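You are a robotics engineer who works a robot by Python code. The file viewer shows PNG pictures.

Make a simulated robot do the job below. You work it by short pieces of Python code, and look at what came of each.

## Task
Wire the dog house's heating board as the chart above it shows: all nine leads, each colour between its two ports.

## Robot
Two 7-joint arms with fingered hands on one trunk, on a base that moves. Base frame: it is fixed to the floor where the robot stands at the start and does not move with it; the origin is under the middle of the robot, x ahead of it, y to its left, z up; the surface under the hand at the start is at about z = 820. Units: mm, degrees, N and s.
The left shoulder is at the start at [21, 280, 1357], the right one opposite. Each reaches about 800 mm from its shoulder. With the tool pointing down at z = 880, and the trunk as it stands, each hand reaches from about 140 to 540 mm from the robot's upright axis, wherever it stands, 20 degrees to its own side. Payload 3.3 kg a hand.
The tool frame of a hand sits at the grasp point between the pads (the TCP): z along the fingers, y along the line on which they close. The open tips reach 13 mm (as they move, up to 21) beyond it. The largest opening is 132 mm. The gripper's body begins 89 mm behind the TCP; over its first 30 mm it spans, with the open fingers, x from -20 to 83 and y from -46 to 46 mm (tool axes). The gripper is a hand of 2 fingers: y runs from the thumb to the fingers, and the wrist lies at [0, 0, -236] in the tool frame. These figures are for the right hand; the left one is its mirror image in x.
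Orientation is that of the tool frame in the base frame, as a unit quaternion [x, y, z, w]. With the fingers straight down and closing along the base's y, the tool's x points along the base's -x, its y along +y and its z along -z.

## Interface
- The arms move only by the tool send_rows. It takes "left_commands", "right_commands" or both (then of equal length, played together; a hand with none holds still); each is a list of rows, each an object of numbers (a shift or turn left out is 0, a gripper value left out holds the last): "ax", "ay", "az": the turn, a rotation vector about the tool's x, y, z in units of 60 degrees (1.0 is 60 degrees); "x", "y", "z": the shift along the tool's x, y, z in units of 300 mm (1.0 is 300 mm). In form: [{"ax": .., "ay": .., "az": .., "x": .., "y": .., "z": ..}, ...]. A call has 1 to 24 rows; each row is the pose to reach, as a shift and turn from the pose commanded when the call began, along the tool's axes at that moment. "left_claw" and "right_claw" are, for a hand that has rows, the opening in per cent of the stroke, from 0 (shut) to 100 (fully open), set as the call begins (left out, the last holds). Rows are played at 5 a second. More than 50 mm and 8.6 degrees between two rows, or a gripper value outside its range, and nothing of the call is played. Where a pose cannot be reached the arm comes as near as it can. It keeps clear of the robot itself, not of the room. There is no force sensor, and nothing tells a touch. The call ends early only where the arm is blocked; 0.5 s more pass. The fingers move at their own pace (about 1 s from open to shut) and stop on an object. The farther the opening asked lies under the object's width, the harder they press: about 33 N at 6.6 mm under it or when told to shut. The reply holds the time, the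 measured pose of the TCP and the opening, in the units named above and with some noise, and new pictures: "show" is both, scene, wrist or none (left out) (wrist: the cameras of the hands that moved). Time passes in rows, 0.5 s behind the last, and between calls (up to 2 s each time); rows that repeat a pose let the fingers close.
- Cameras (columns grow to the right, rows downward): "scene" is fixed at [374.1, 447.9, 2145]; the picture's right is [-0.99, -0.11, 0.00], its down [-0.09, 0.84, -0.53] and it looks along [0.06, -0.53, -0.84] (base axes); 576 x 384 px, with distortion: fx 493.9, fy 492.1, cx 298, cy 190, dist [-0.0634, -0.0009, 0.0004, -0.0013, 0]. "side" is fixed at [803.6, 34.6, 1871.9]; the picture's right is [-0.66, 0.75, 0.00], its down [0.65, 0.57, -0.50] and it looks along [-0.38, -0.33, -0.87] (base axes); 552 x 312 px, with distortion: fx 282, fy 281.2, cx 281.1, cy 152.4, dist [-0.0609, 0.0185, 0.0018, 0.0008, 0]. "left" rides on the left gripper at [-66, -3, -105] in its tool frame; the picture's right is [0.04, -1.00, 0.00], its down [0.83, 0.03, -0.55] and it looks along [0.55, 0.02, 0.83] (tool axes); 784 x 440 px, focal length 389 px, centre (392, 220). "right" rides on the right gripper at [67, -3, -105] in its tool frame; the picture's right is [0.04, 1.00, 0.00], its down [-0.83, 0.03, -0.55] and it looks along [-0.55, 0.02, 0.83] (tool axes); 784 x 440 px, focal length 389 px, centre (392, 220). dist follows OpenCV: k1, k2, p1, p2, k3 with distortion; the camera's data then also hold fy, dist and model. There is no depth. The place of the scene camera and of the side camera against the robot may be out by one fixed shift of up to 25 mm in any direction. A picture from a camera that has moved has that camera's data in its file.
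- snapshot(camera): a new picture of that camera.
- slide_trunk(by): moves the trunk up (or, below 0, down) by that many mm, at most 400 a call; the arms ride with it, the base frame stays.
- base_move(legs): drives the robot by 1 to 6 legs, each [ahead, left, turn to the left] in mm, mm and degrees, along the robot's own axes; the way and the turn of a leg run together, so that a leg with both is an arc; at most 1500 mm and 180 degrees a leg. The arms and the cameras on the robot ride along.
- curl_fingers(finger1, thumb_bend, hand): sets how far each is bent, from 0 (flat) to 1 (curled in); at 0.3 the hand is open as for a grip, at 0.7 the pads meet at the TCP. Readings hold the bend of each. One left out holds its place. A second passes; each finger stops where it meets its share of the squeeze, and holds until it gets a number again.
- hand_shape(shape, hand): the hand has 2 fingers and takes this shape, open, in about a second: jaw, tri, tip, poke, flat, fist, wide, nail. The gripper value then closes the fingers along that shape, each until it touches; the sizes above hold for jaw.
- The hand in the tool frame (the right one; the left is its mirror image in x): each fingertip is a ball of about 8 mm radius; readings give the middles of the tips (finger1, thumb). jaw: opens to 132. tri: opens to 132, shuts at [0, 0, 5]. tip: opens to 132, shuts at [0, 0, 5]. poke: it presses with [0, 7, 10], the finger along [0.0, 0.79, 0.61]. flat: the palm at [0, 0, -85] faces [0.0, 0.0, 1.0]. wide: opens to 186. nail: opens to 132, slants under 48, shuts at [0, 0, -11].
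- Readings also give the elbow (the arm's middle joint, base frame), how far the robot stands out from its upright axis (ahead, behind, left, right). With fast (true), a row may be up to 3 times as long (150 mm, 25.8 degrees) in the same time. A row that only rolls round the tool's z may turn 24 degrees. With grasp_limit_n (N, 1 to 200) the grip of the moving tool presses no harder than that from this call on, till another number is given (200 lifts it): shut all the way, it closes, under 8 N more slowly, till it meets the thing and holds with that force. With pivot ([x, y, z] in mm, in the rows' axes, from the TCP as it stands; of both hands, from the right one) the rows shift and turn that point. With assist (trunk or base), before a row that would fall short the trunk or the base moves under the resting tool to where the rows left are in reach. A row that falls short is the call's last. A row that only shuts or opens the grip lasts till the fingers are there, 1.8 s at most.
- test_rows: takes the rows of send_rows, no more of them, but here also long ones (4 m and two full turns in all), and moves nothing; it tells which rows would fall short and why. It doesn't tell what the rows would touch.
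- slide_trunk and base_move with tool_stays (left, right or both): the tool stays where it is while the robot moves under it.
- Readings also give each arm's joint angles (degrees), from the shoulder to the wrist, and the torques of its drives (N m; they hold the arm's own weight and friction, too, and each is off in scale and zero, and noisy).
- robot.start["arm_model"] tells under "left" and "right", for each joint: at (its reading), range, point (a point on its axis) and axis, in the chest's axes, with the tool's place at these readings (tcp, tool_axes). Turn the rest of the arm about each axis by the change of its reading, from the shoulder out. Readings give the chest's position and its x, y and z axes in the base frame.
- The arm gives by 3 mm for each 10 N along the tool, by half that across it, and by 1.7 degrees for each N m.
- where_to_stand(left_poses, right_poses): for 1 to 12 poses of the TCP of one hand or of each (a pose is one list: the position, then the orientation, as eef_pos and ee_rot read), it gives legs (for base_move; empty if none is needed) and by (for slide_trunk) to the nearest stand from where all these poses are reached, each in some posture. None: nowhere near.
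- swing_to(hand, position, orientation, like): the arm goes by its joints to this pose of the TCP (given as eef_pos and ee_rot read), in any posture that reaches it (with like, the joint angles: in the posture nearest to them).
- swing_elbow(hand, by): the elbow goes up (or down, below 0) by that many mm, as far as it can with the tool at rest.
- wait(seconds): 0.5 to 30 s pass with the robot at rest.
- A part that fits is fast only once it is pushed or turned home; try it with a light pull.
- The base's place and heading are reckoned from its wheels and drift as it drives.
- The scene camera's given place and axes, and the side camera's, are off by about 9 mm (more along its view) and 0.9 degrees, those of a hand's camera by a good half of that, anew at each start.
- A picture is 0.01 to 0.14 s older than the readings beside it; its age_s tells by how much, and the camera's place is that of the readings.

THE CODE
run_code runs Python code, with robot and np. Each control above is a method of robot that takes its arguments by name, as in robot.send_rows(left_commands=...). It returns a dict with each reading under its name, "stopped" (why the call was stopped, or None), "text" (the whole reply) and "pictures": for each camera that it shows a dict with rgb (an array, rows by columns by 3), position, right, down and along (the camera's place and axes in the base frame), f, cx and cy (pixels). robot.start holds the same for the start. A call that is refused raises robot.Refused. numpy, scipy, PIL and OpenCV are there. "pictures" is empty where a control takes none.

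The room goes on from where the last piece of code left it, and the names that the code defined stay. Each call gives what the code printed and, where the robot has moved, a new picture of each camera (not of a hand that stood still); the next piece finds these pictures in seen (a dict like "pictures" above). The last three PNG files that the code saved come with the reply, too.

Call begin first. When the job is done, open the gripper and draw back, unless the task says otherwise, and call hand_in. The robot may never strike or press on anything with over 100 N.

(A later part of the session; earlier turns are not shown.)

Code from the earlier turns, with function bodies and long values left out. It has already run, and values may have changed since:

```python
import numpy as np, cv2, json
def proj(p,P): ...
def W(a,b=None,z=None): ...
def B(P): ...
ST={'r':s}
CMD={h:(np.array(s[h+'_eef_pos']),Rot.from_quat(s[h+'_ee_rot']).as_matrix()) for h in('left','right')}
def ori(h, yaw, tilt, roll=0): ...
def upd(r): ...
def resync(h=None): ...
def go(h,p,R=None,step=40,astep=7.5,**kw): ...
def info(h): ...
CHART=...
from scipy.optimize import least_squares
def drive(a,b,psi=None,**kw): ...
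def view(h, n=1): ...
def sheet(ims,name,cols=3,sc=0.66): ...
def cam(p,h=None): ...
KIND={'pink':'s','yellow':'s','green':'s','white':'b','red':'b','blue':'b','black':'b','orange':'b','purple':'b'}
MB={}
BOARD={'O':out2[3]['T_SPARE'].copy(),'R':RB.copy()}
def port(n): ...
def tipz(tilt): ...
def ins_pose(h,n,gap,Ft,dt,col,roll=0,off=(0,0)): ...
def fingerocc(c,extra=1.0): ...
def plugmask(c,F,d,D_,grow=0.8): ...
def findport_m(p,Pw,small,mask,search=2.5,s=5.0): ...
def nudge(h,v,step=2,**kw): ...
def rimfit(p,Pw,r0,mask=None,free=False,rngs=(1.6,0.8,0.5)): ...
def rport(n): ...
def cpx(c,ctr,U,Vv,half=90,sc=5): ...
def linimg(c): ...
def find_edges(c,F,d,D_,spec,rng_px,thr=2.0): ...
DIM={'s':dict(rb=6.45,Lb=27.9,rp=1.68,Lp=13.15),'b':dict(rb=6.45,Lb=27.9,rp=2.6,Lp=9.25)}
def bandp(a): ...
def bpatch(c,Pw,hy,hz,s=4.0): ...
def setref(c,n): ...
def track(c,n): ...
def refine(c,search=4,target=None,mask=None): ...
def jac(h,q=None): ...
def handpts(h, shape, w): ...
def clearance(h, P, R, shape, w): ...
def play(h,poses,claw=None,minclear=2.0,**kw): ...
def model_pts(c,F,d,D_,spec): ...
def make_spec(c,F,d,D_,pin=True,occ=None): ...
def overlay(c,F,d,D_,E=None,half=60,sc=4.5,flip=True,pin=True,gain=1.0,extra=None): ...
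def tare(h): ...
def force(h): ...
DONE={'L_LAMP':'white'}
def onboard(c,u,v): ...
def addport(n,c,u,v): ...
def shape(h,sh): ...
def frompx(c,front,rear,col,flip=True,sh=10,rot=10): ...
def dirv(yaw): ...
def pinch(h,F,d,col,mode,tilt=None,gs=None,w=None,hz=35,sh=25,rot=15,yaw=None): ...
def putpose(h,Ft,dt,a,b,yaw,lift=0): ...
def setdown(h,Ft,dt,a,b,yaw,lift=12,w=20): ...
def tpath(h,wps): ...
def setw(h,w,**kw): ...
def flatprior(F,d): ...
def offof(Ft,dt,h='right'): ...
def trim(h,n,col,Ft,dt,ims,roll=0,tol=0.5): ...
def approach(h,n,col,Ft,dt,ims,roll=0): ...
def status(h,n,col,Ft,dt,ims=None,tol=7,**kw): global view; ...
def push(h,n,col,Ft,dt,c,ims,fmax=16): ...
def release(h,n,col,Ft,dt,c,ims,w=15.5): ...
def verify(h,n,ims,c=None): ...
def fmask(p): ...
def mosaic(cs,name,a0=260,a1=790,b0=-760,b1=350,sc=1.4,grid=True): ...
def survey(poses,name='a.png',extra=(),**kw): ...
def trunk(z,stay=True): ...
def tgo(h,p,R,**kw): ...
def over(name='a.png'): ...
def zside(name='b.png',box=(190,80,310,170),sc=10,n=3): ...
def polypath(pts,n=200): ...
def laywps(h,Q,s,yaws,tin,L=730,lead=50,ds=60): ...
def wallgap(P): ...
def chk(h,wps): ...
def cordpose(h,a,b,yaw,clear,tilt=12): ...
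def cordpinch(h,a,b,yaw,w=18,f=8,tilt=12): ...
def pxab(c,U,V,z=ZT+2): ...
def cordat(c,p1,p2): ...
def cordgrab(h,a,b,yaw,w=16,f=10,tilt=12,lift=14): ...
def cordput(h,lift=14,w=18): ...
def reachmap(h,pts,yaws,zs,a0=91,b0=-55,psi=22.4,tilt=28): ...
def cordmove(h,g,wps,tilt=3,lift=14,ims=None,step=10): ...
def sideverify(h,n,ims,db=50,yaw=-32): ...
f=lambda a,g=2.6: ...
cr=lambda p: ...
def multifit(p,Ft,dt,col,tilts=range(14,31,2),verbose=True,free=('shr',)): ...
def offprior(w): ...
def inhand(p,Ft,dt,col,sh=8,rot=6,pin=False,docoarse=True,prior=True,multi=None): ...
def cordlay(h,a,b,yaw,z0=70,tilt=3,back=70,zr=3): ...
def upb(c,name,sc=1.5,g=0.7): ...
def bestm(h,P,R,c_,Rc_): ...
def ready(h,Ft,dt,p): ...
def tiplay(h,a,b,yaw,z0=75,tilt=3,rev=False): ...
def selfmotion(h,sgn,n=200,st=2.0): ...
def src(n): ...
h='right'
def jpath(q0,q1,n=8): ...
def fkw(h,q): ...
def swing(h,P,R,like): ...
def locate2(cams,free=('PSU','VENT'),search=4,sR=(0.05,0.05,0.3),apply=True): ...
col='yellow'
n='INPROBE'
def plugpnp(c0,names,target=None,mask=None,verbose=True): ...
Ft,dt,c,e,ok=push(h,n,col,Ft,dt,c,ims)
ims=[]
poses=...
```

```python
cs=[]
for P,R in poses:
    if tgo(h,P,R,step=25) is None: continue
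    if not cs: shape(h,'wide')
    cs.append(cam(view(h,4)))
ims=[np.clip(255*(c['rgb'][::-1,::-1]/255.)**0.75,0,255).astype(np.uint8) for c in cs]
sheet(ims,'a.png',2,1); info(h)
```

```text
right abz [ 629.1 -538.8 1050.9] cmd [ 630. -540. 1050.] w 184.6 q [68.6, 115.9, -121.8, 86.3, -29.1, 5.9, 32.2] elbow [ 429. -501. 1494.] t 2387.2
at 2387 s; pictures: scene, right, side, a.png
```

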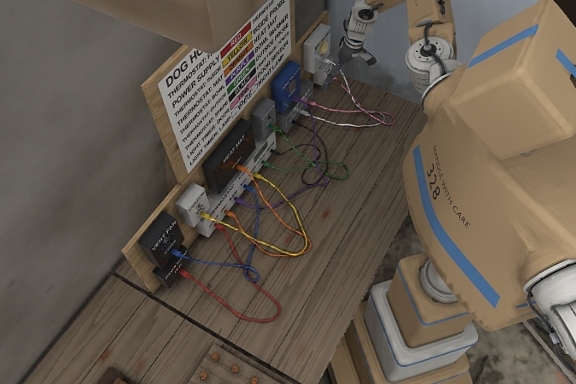

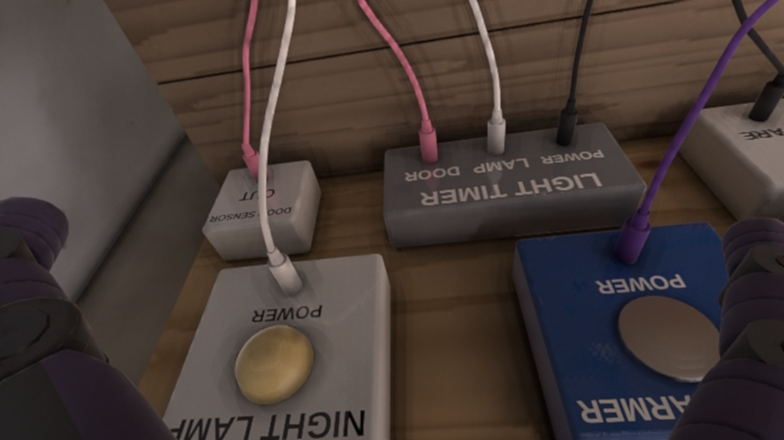

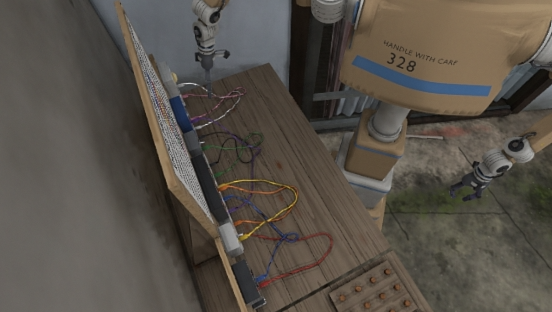

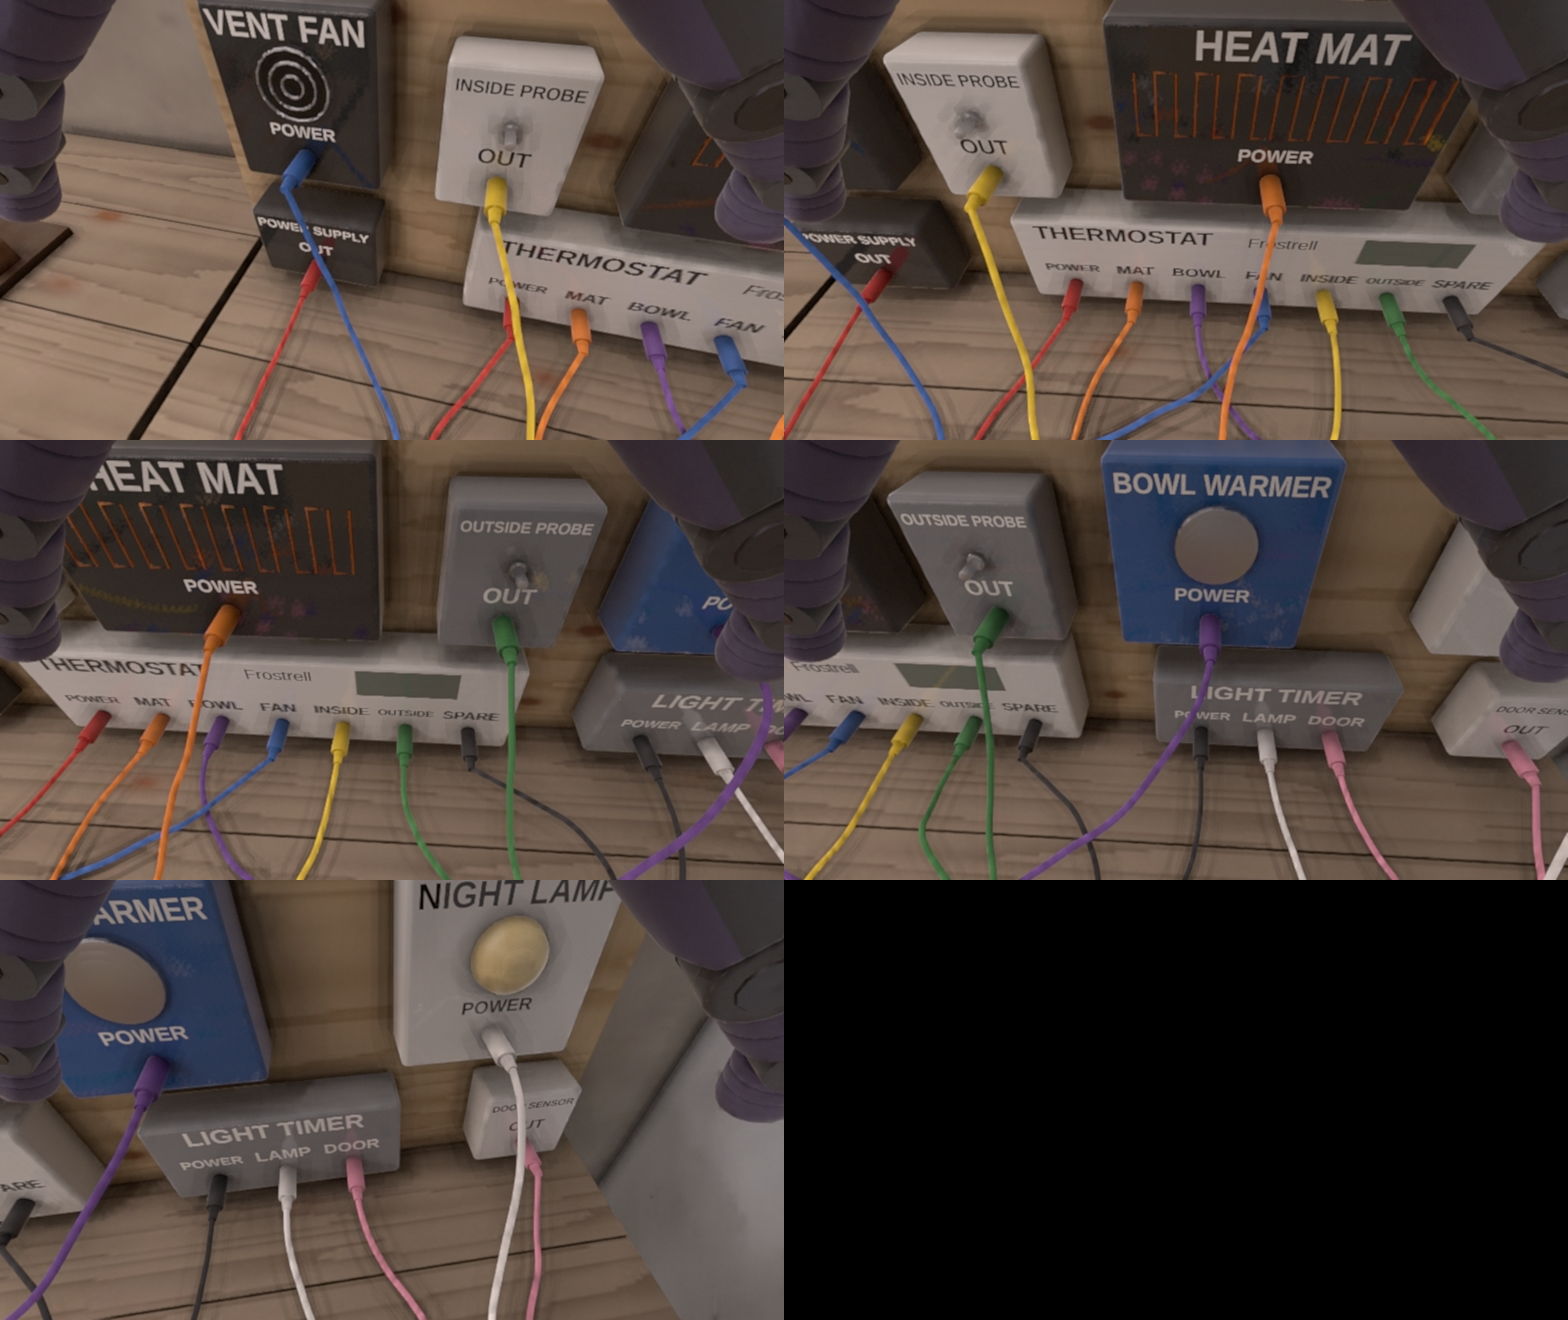

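```python
N=BOARD['R'][:,0]; gaps={n_:[] for n_ in DONE}; best={}
for ci,c in enumerate(cs):
    vis=[n_ for n_ in DONE if 70<np.ravel(proj(c,port(n_)))[0]<715 and 20<np.ravel(proj(c,port(n_)))[1]<420]
    # coarse: search a shift of the camera that maximises edge support
    c2,E=plugpnp(c,vis,verbose=False); c2,E=plugpnp(c2,vis)
    for n_ in vis:
        D_=DIM[KIND[DONE[n_]]]; e_=find_edges(c2,port(n_),N,D_,[s for s in make_spec(c2,port(n_),N,D_,False) if s[0] in('front','rear')],4)
        if len(e_)<8: continue
        def rs(g):
            Pm,_=model_pts(c2,port(n_)-N*g[0],N,D_,[x[0] for x in e_]); return ((proj(c2,Pm)-np.array([x[1] for x in e_]))*np.array([x[2] for x in e_])).sum(1)/0.5
        g_=least_squares(rs,[0.],loss='cauchy').x[0]; gaps[n_].append(round(g_,1))
        off=abs(abs(B(port(n_))[1]-B(c2['position'])[1])-90)
        if n_ not in best or off<best[n_][0]: best[n_]=(off,c2)
for n_ in sorted(gaps,key=lambda n_:-MB[n_][1]): print(n_,DONE[n_],gaps[n_],'OK' if n_ in CHART[DONE[n_]] else 'WRONG')
ims=[]
for n_ in sorted(best,key=lambda n_:-MB[n_][1]):
    a=overlay(best[n_][1],port(n_),N,DIM[KIND[DONE[n_]]],None,32,4.1,pin=False,gain=1.5)[:260,:260].copy(); cv2.putText(a,n_,(5,18),0,0.55,(255,255,0),1); ims.append(a)
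sheet(ims,'a.png',6,1)
```

```text
pnp shift [0.04 0.03 0.02] rot [-0.    0.01 -0.  ] {'T_BOWL': 67, 'PSU': 48, 'T_POWER': 51, 'VENT': 64, 'T_MAT': 61, 'INPROBE': 64} med res px 0.27
pnp shift [0.04 0.   0.03] rot [ 0.    0.01 -0.  ] {'T_OUTSIDE': 68, 'T_SPARE': 67, 'T_BOWL': 68, 'T_INSIDE': 59, 'T_FAN': 52, 'PSU': 52, 'T_POWER': 62, 'T_MAT': 65, 'MAT': 68, 'INPROBE': 55} med res px 0.29
pnp shift [0.03 0.   0.02] rot [ 0.    0.01 -0.  ] {'L_LAMP': 64, 'T_OUTSIDE': 68, 'L_POWER': 68, 'T_SPARE': 67, 'OUTPROBE': 63, 'T_BOWL': 68, 'T_INSIDE': 63, 'T_FAN': 68, 'T_POWER': 64, 'T_MAT': 66, 'MAT': 64} med res px 0.27
pnp shift [0.03 0.01 0.02] rot [ 0.    0.01 -0.  ] {'L_LAMP': 65, 'L_DOOR': 64, 'T_OUTSIDE': 68, 'L_POWER': 68, 'T_SPARE': 68, 'OUTPROBE': 63, 'BOWL': 64, 'T_INSIDE': 65, 'T_FAN': 67} med res px 0.32
pnp shift [0.06 0.41 0.12] rot [-0.03  0.04 -0.07] {'L_LAMP': 62, 'L_DOOR': 64, 'DOOR': 47, 'LAMP': 57, 'L_POWER': 68, 'BOWL': 59} med res px 0.26
PSU red [np.float64(0.2), np.float64(1.4)] OK
VENT blue [np.float64(0.0)] OK
INPROBE yellow [np.float64(-0.2), np.float64(-0.3)] OK
T_POWER red [np.float64(-0.2), np.float64(0.0), np.float64(-0.0)] OK
T_MAT orange [np.float64(-0.2), np.float64(-0.3), np.float64(0.1)] OK
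T_BOWL purple [np.float64(0.4), np.float64(0.2), np.float64(0.0)] OK
MAT orange [np.float64(0.1), np.float64(-0.1)] OK
T_FAN blue [np.float64(0.0), np.float64(0.3), np.float64(0.0)] OK
T_INSIDE yellow [np.float64(0.3), np.float64(0.1), np.float64(0.1)] OK
T_OUTSIDE green [np.float64(0.1), np.float64(-0.2), np.float64(0.0)] OK
T_SPARE black [np.float64(-0.1), np.float64(-0.2), np.float64(-0.3)] OK
OUTPROBE green [np.float64(0.1), np.float64(0.1)] OK
BOWL purple [np.float64(-0.1), np.float64(-0.1)] OK
L_POWER black [np.float64(-0.1), np.float64(-0.1), np.float64(-0.1)] OK
L_LAMP white [np.float64(0.1), np.float64(0.1), np.float64(0.2)] OK
L_DOOR pink [np.float64(-0.0), np.float64(0.1)] OK
LAMP white [np.float64(-0.1)] OK
DOOR pink [np.float64(-0.3)] OK
at 2387 s; pictures: a.png
```

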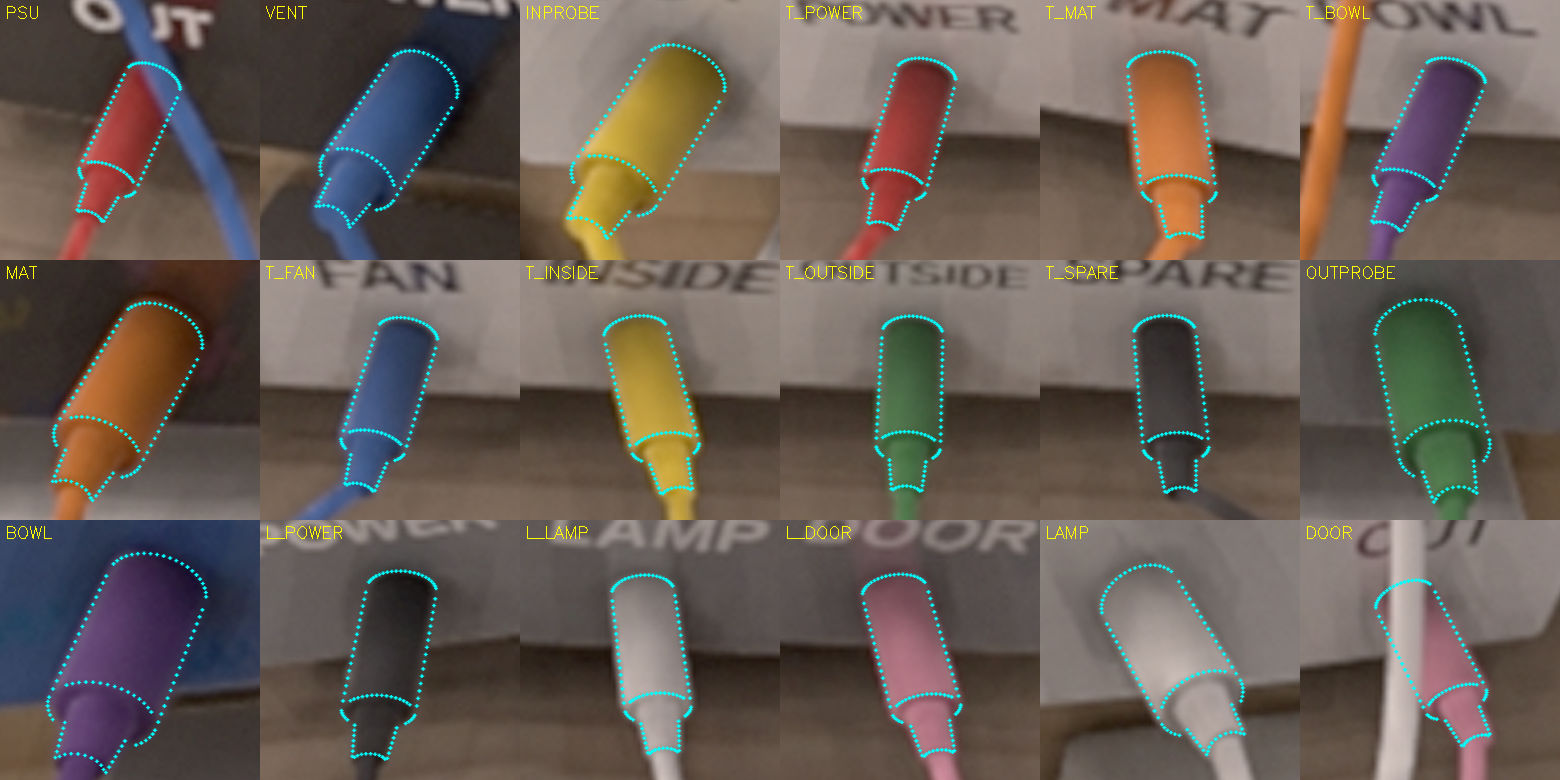

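```python
tgo(h,W(590,-400,1070),ori(h,0,15),step=25); tgo(h,W(600,-220,1080),ori(h,10,20),step=25)
drive(-50,-30); info(h)
P,R=W(500,-150,1200),ori(h,0,58); chk(h,[(P,R)])
```

```text
base [-50. -30.] 44.9 [307.0, 294.0, 567.0, 635.0]
right abz [ 451.5 -195.4 1079.9] cmd [ 451.5 -195.4 1079.9] w 184.6 q [66.5, 89.9, -98.4, 134.0, -59.0, -40.5, 71.1] elbow [ 384. -403. 1455.] t 2393.7
[ 500. -150. 1200.] e 135.9 m 2 [ 121.   18. -145.  142.  -82.  -17.  170.] elbow [ 386.  -82. 1597.] wall 676 588
right hand would fall short: row 1 (row 1: joint 4, 5 at its end (1 is at the shoulder); short by 88.0 mm and 26.0 degrees; the last pose is in reach with the trunk moved by -350.0 mm; with assist the robot looks for a place from which the rows are in reach)
at 2394 s; pictures: scene, right, left, side
```

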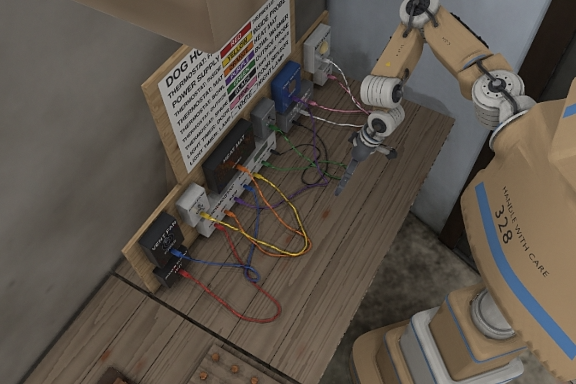

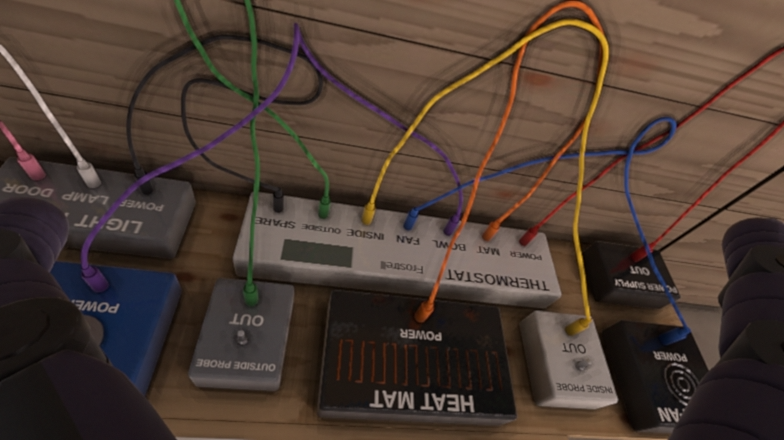

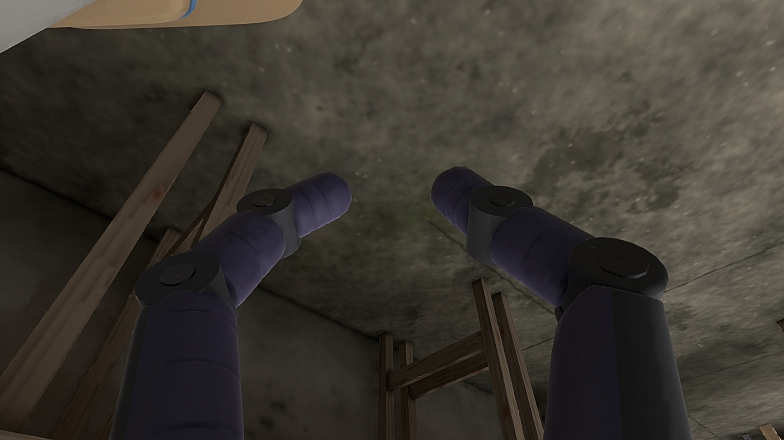

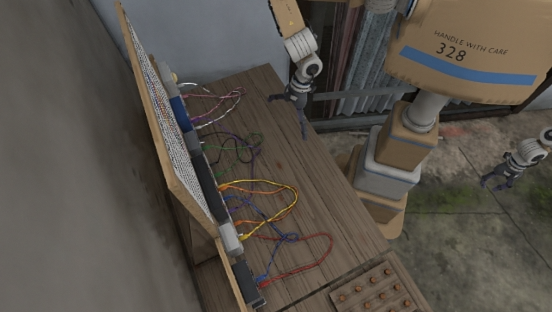

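```python
for a_,b_,z_,yw,tl in [(540,-190,1120,3,62),(560,-190,1100,3,62),(580,-200,1120,3,62),(560,-220,1080,8,65),(600,-200,1100,3,62),(540,-200,1080,5,55)]:
    P,R=W(a_,b_,z_),ori(h,yw,tl); t=tpath(h,[(P,R)]); print((a_,b_,z_,yw,tl),t[:90])
    if 'every row' in t:
        chk(h,[(P,R)]); tgo(h,P,R,step=20,astep=5); c=cam(view(h,3)); upb(c,'a.png',2,0.85); break
info(h)
```

```text
(540, -190, 1120, 3, 62) right hand would fall short: row 1 (row 1: the arm can't take that pose from this posture;
(560, -190, 1100, 3, 62) every row is in reach
[ 560. -190. 1100.] e 0.0 m 5 [-13.  63. -51. 117.  79. -54. -49.] elbow [ 319. -397. 1317.] wall 355 552
every row is in reach
right abz [ 562.9 -190.  1098.9] cmd [ 560. -190. 1100.] w 184.6 q [-8.9, 63.4, -56.6, 118.1, 82.8, -55.2, -50.6] elbow [ 334. -394. 1315.] t 2397.0
at 2397 s; pictures: scene, right, side, a.png
```

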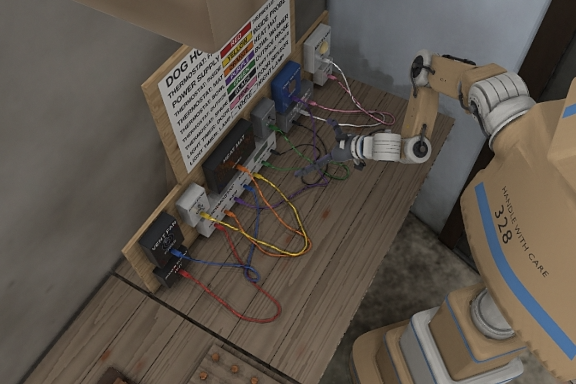

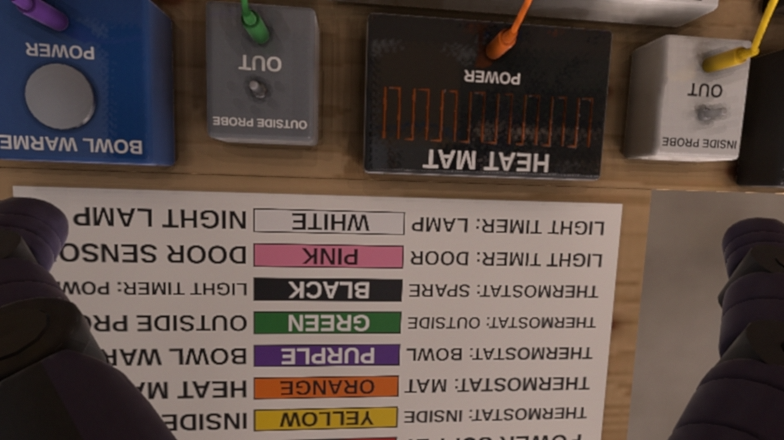

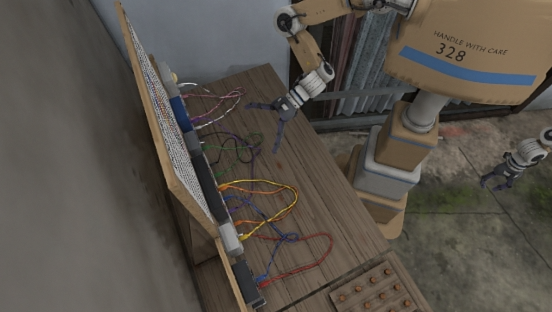

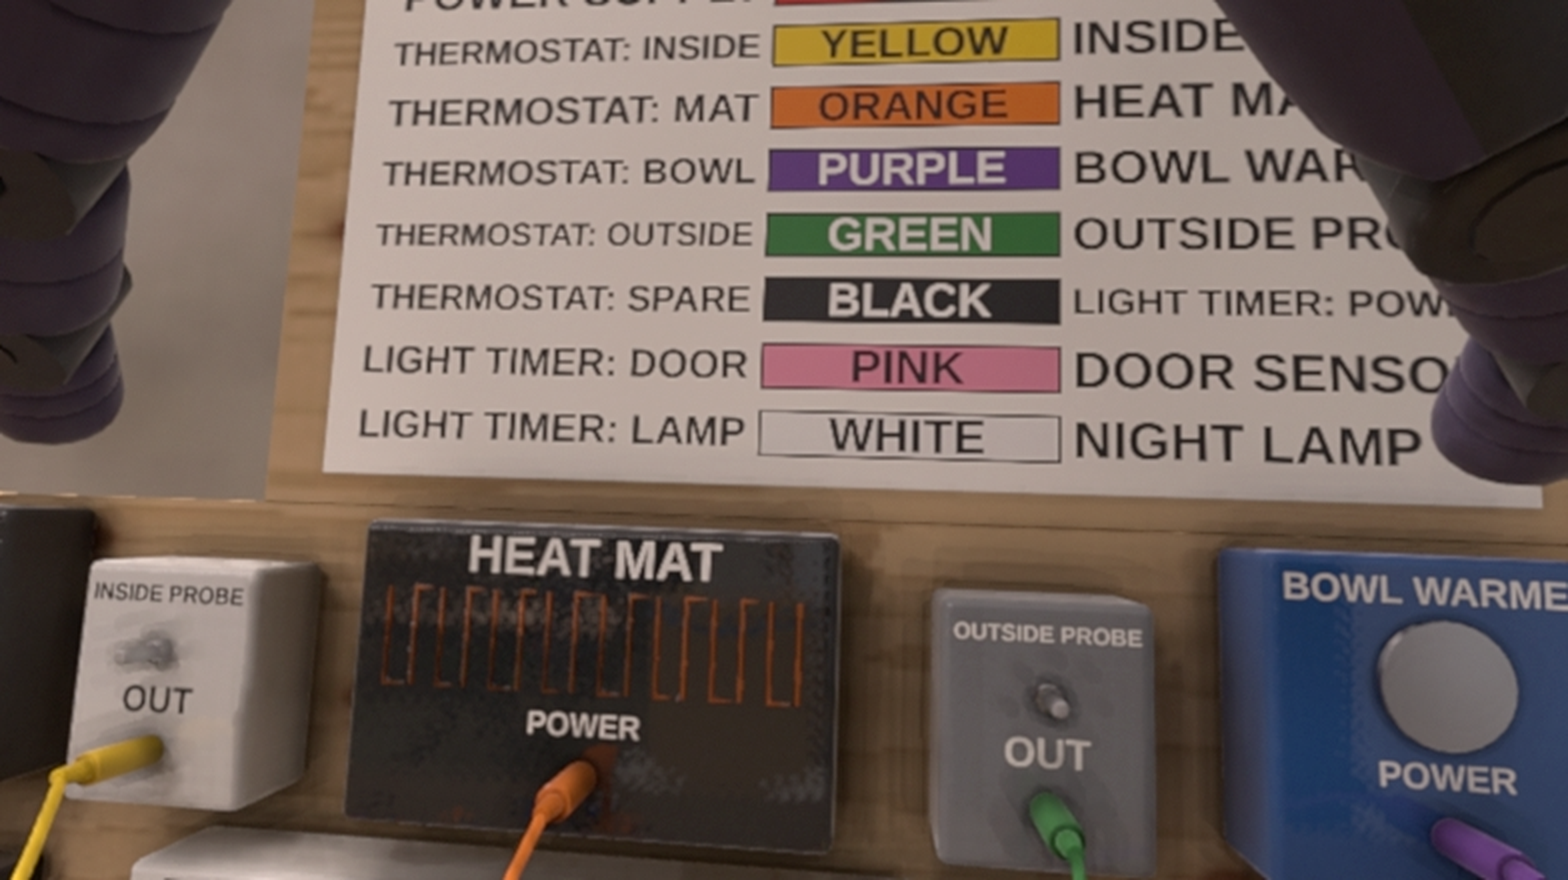

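```python
for a_,b_,z_,yw,tl in [(570,-200,1140,8,72),(580,-210,1130,10,72),(590,-220,1140,10,70),(580,-200,1160,10,66)]:
    P,R=W(a_,b_,z_),ori(h,yw,tl); t=tpath(h,[(P,R)]); print((a_,b_,z_,yw,tl),t[:90])
    if 'every row' in t:
        tgo(h,P,R,step=20,astep=5); c=cam(view(h,3)); upb(c,'a.png',2,0.85); break
info(h)
```

```text
(570, -200, 1140, 8, 72) every row is in reach
right abz [ 571.6 -199.1 1138.7] cmd [ 570. -200. 1140.] w 184.6 q [-21.6, 64.6, -46.2, 119.1, 83.1, -40.3, -51.3] elbow [ 315. -416. 1327.] t 2398.7
at 2399 s; pictures: scene, right, side, a.png
```

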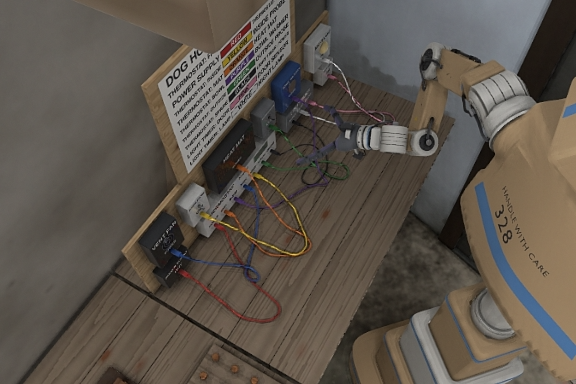

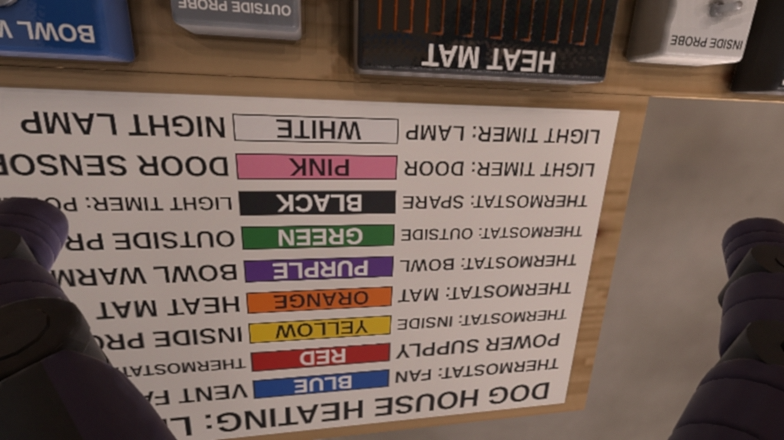

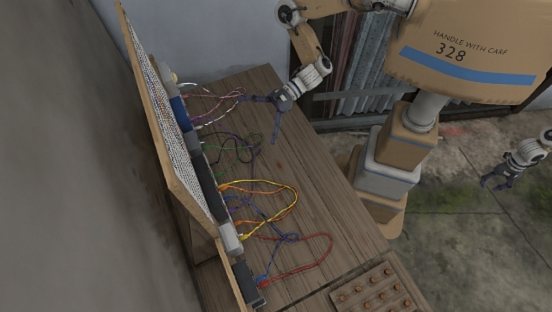

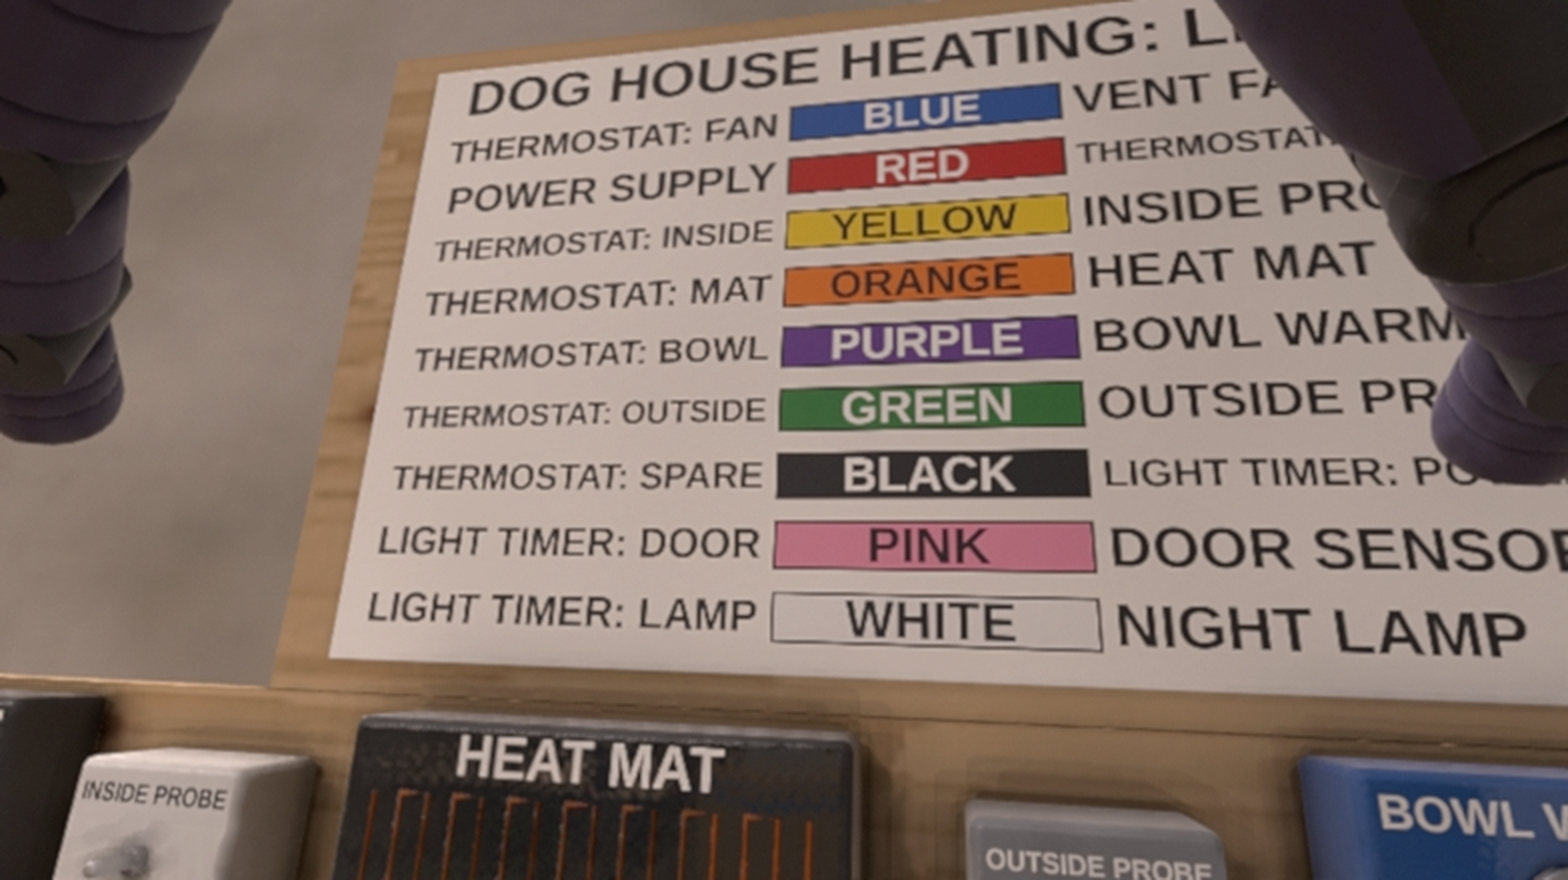

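```python
tgo(h,W(540,-190,1085),ori(h,8,50),step=25,astep=6)
tgo(h,W(400,-170,1060),ori(h,15,18),step=25,astep=6)
upd(robot.hand_shape(shape='jaw',hand='right'))
z=[dict(ax=0,ay=0,az=0,x=0,y=0,z=0)]*5
upd(robot.send_rows(left_commands=z,left_claw=100)); resync()
upd(robot.wait(seconds=5)); c=cam(view(h,2)); upb(c,'a.png',2,0.8); over('b.png'); info(h); print(ST['r']['left_width'],ST['r']['right_width'])
```

```text
right abz [ 402.1 -168.9 1061. ] cmd [ 402.1 -168.9 1061. ] w 131.9 q [3.8, 74.6, -31.3, 139.0, -80.2, -48.2, 79.9] elbow [ 379. -386. 1382.] t 2410.2
131.6 131.9
at 2410 s; pictures: scene, right, left, side, a.png, b.png
```

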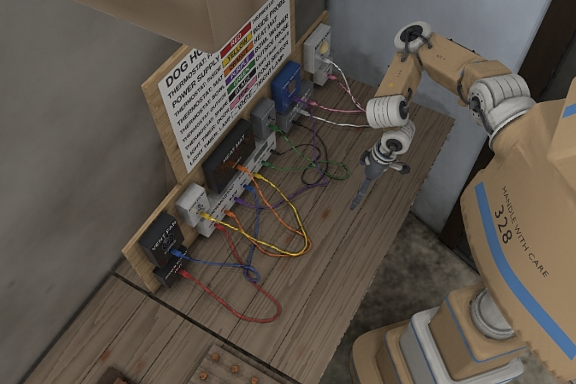

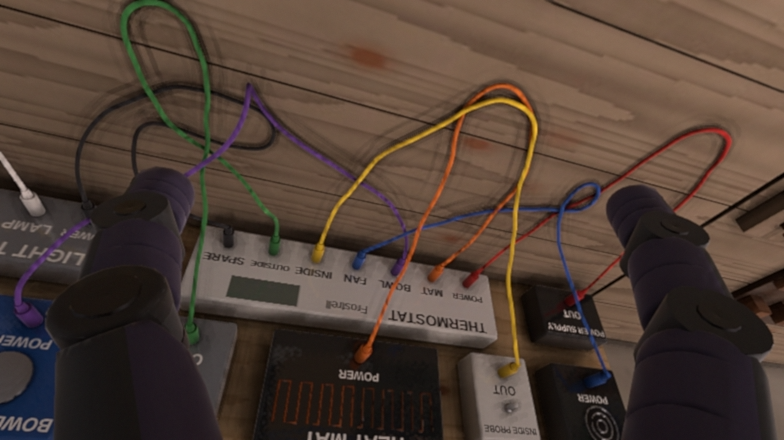

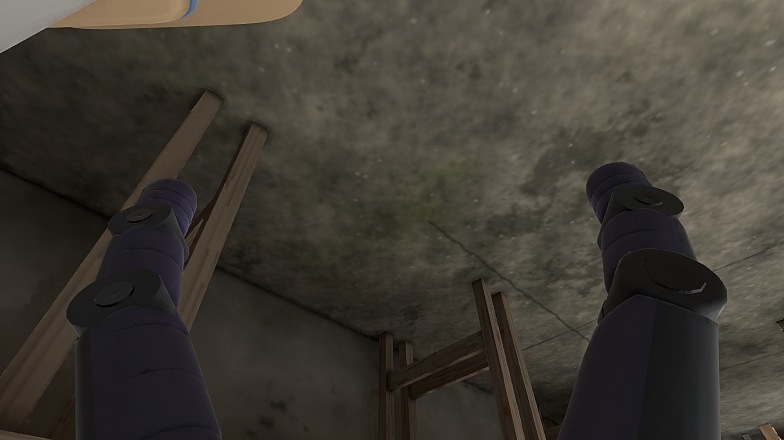

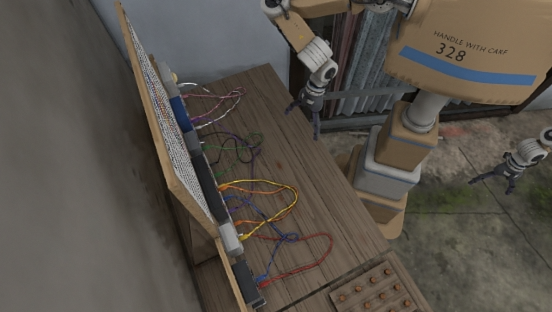

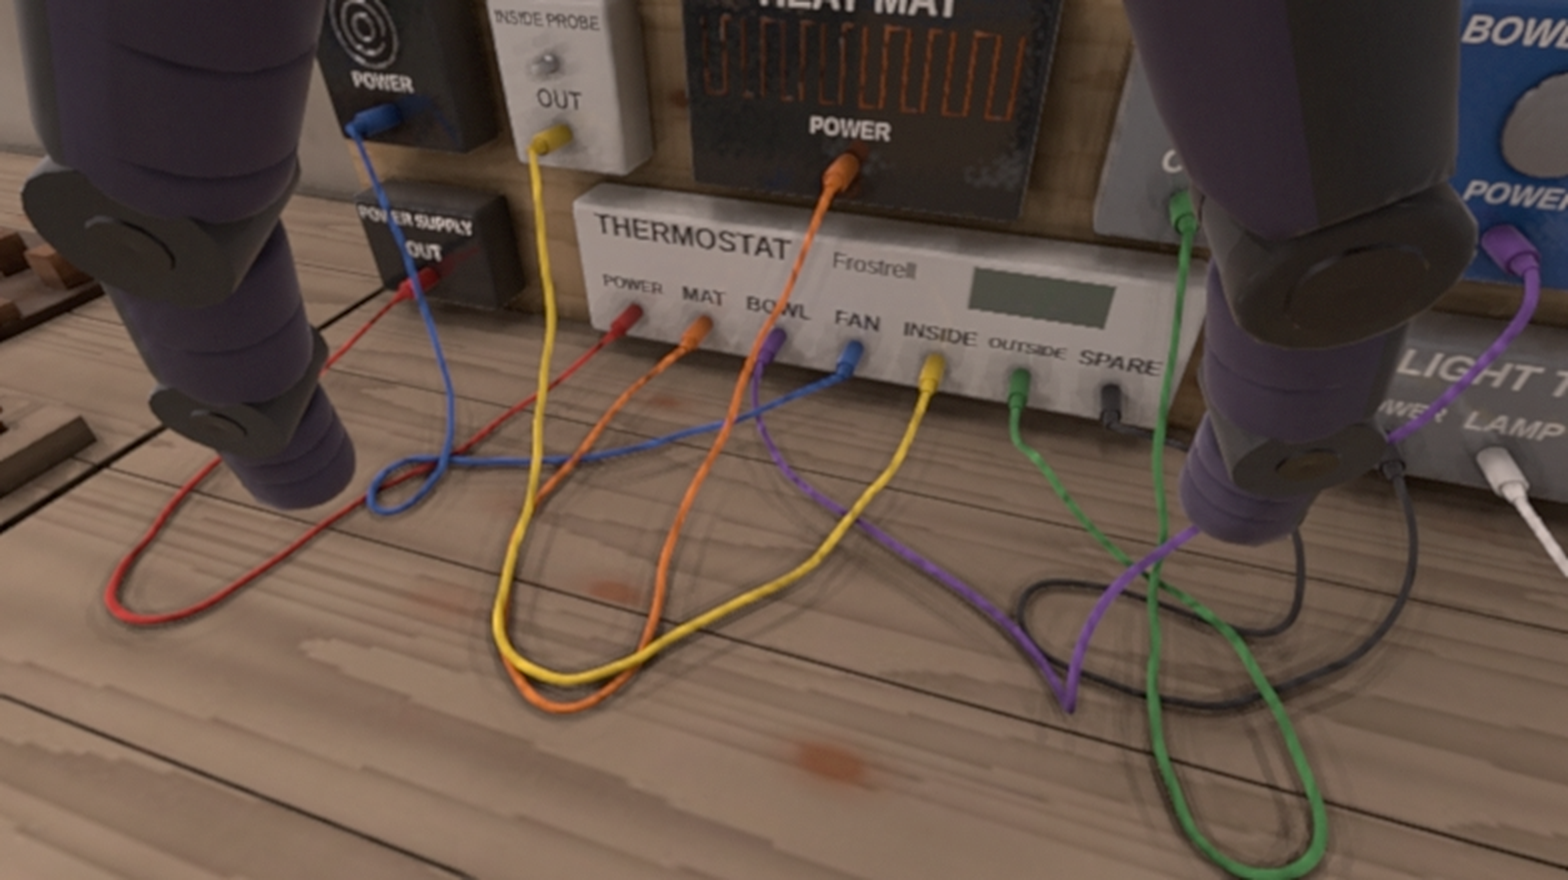

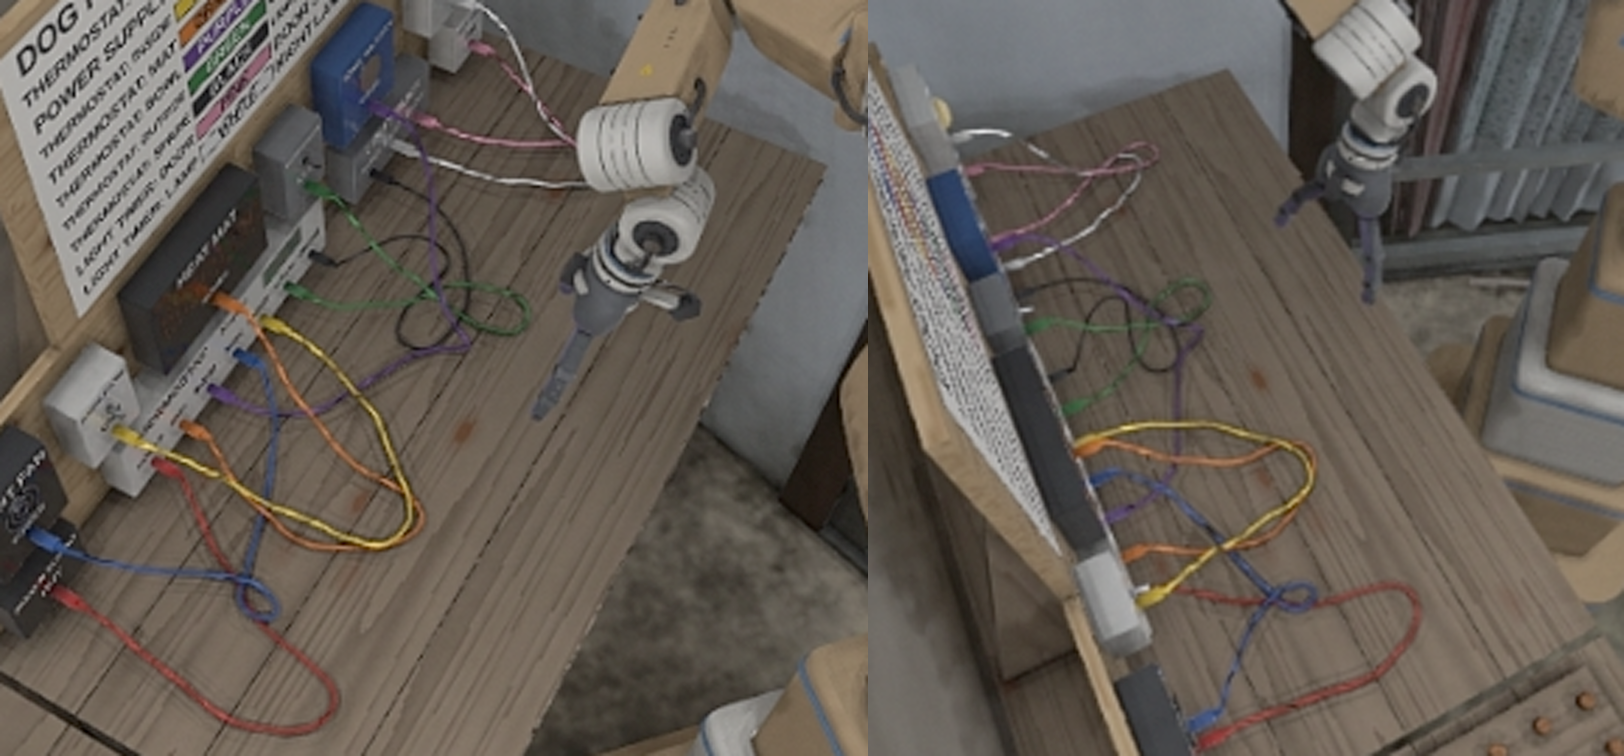

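Request:
hand_in()

```text
Handed in.
```

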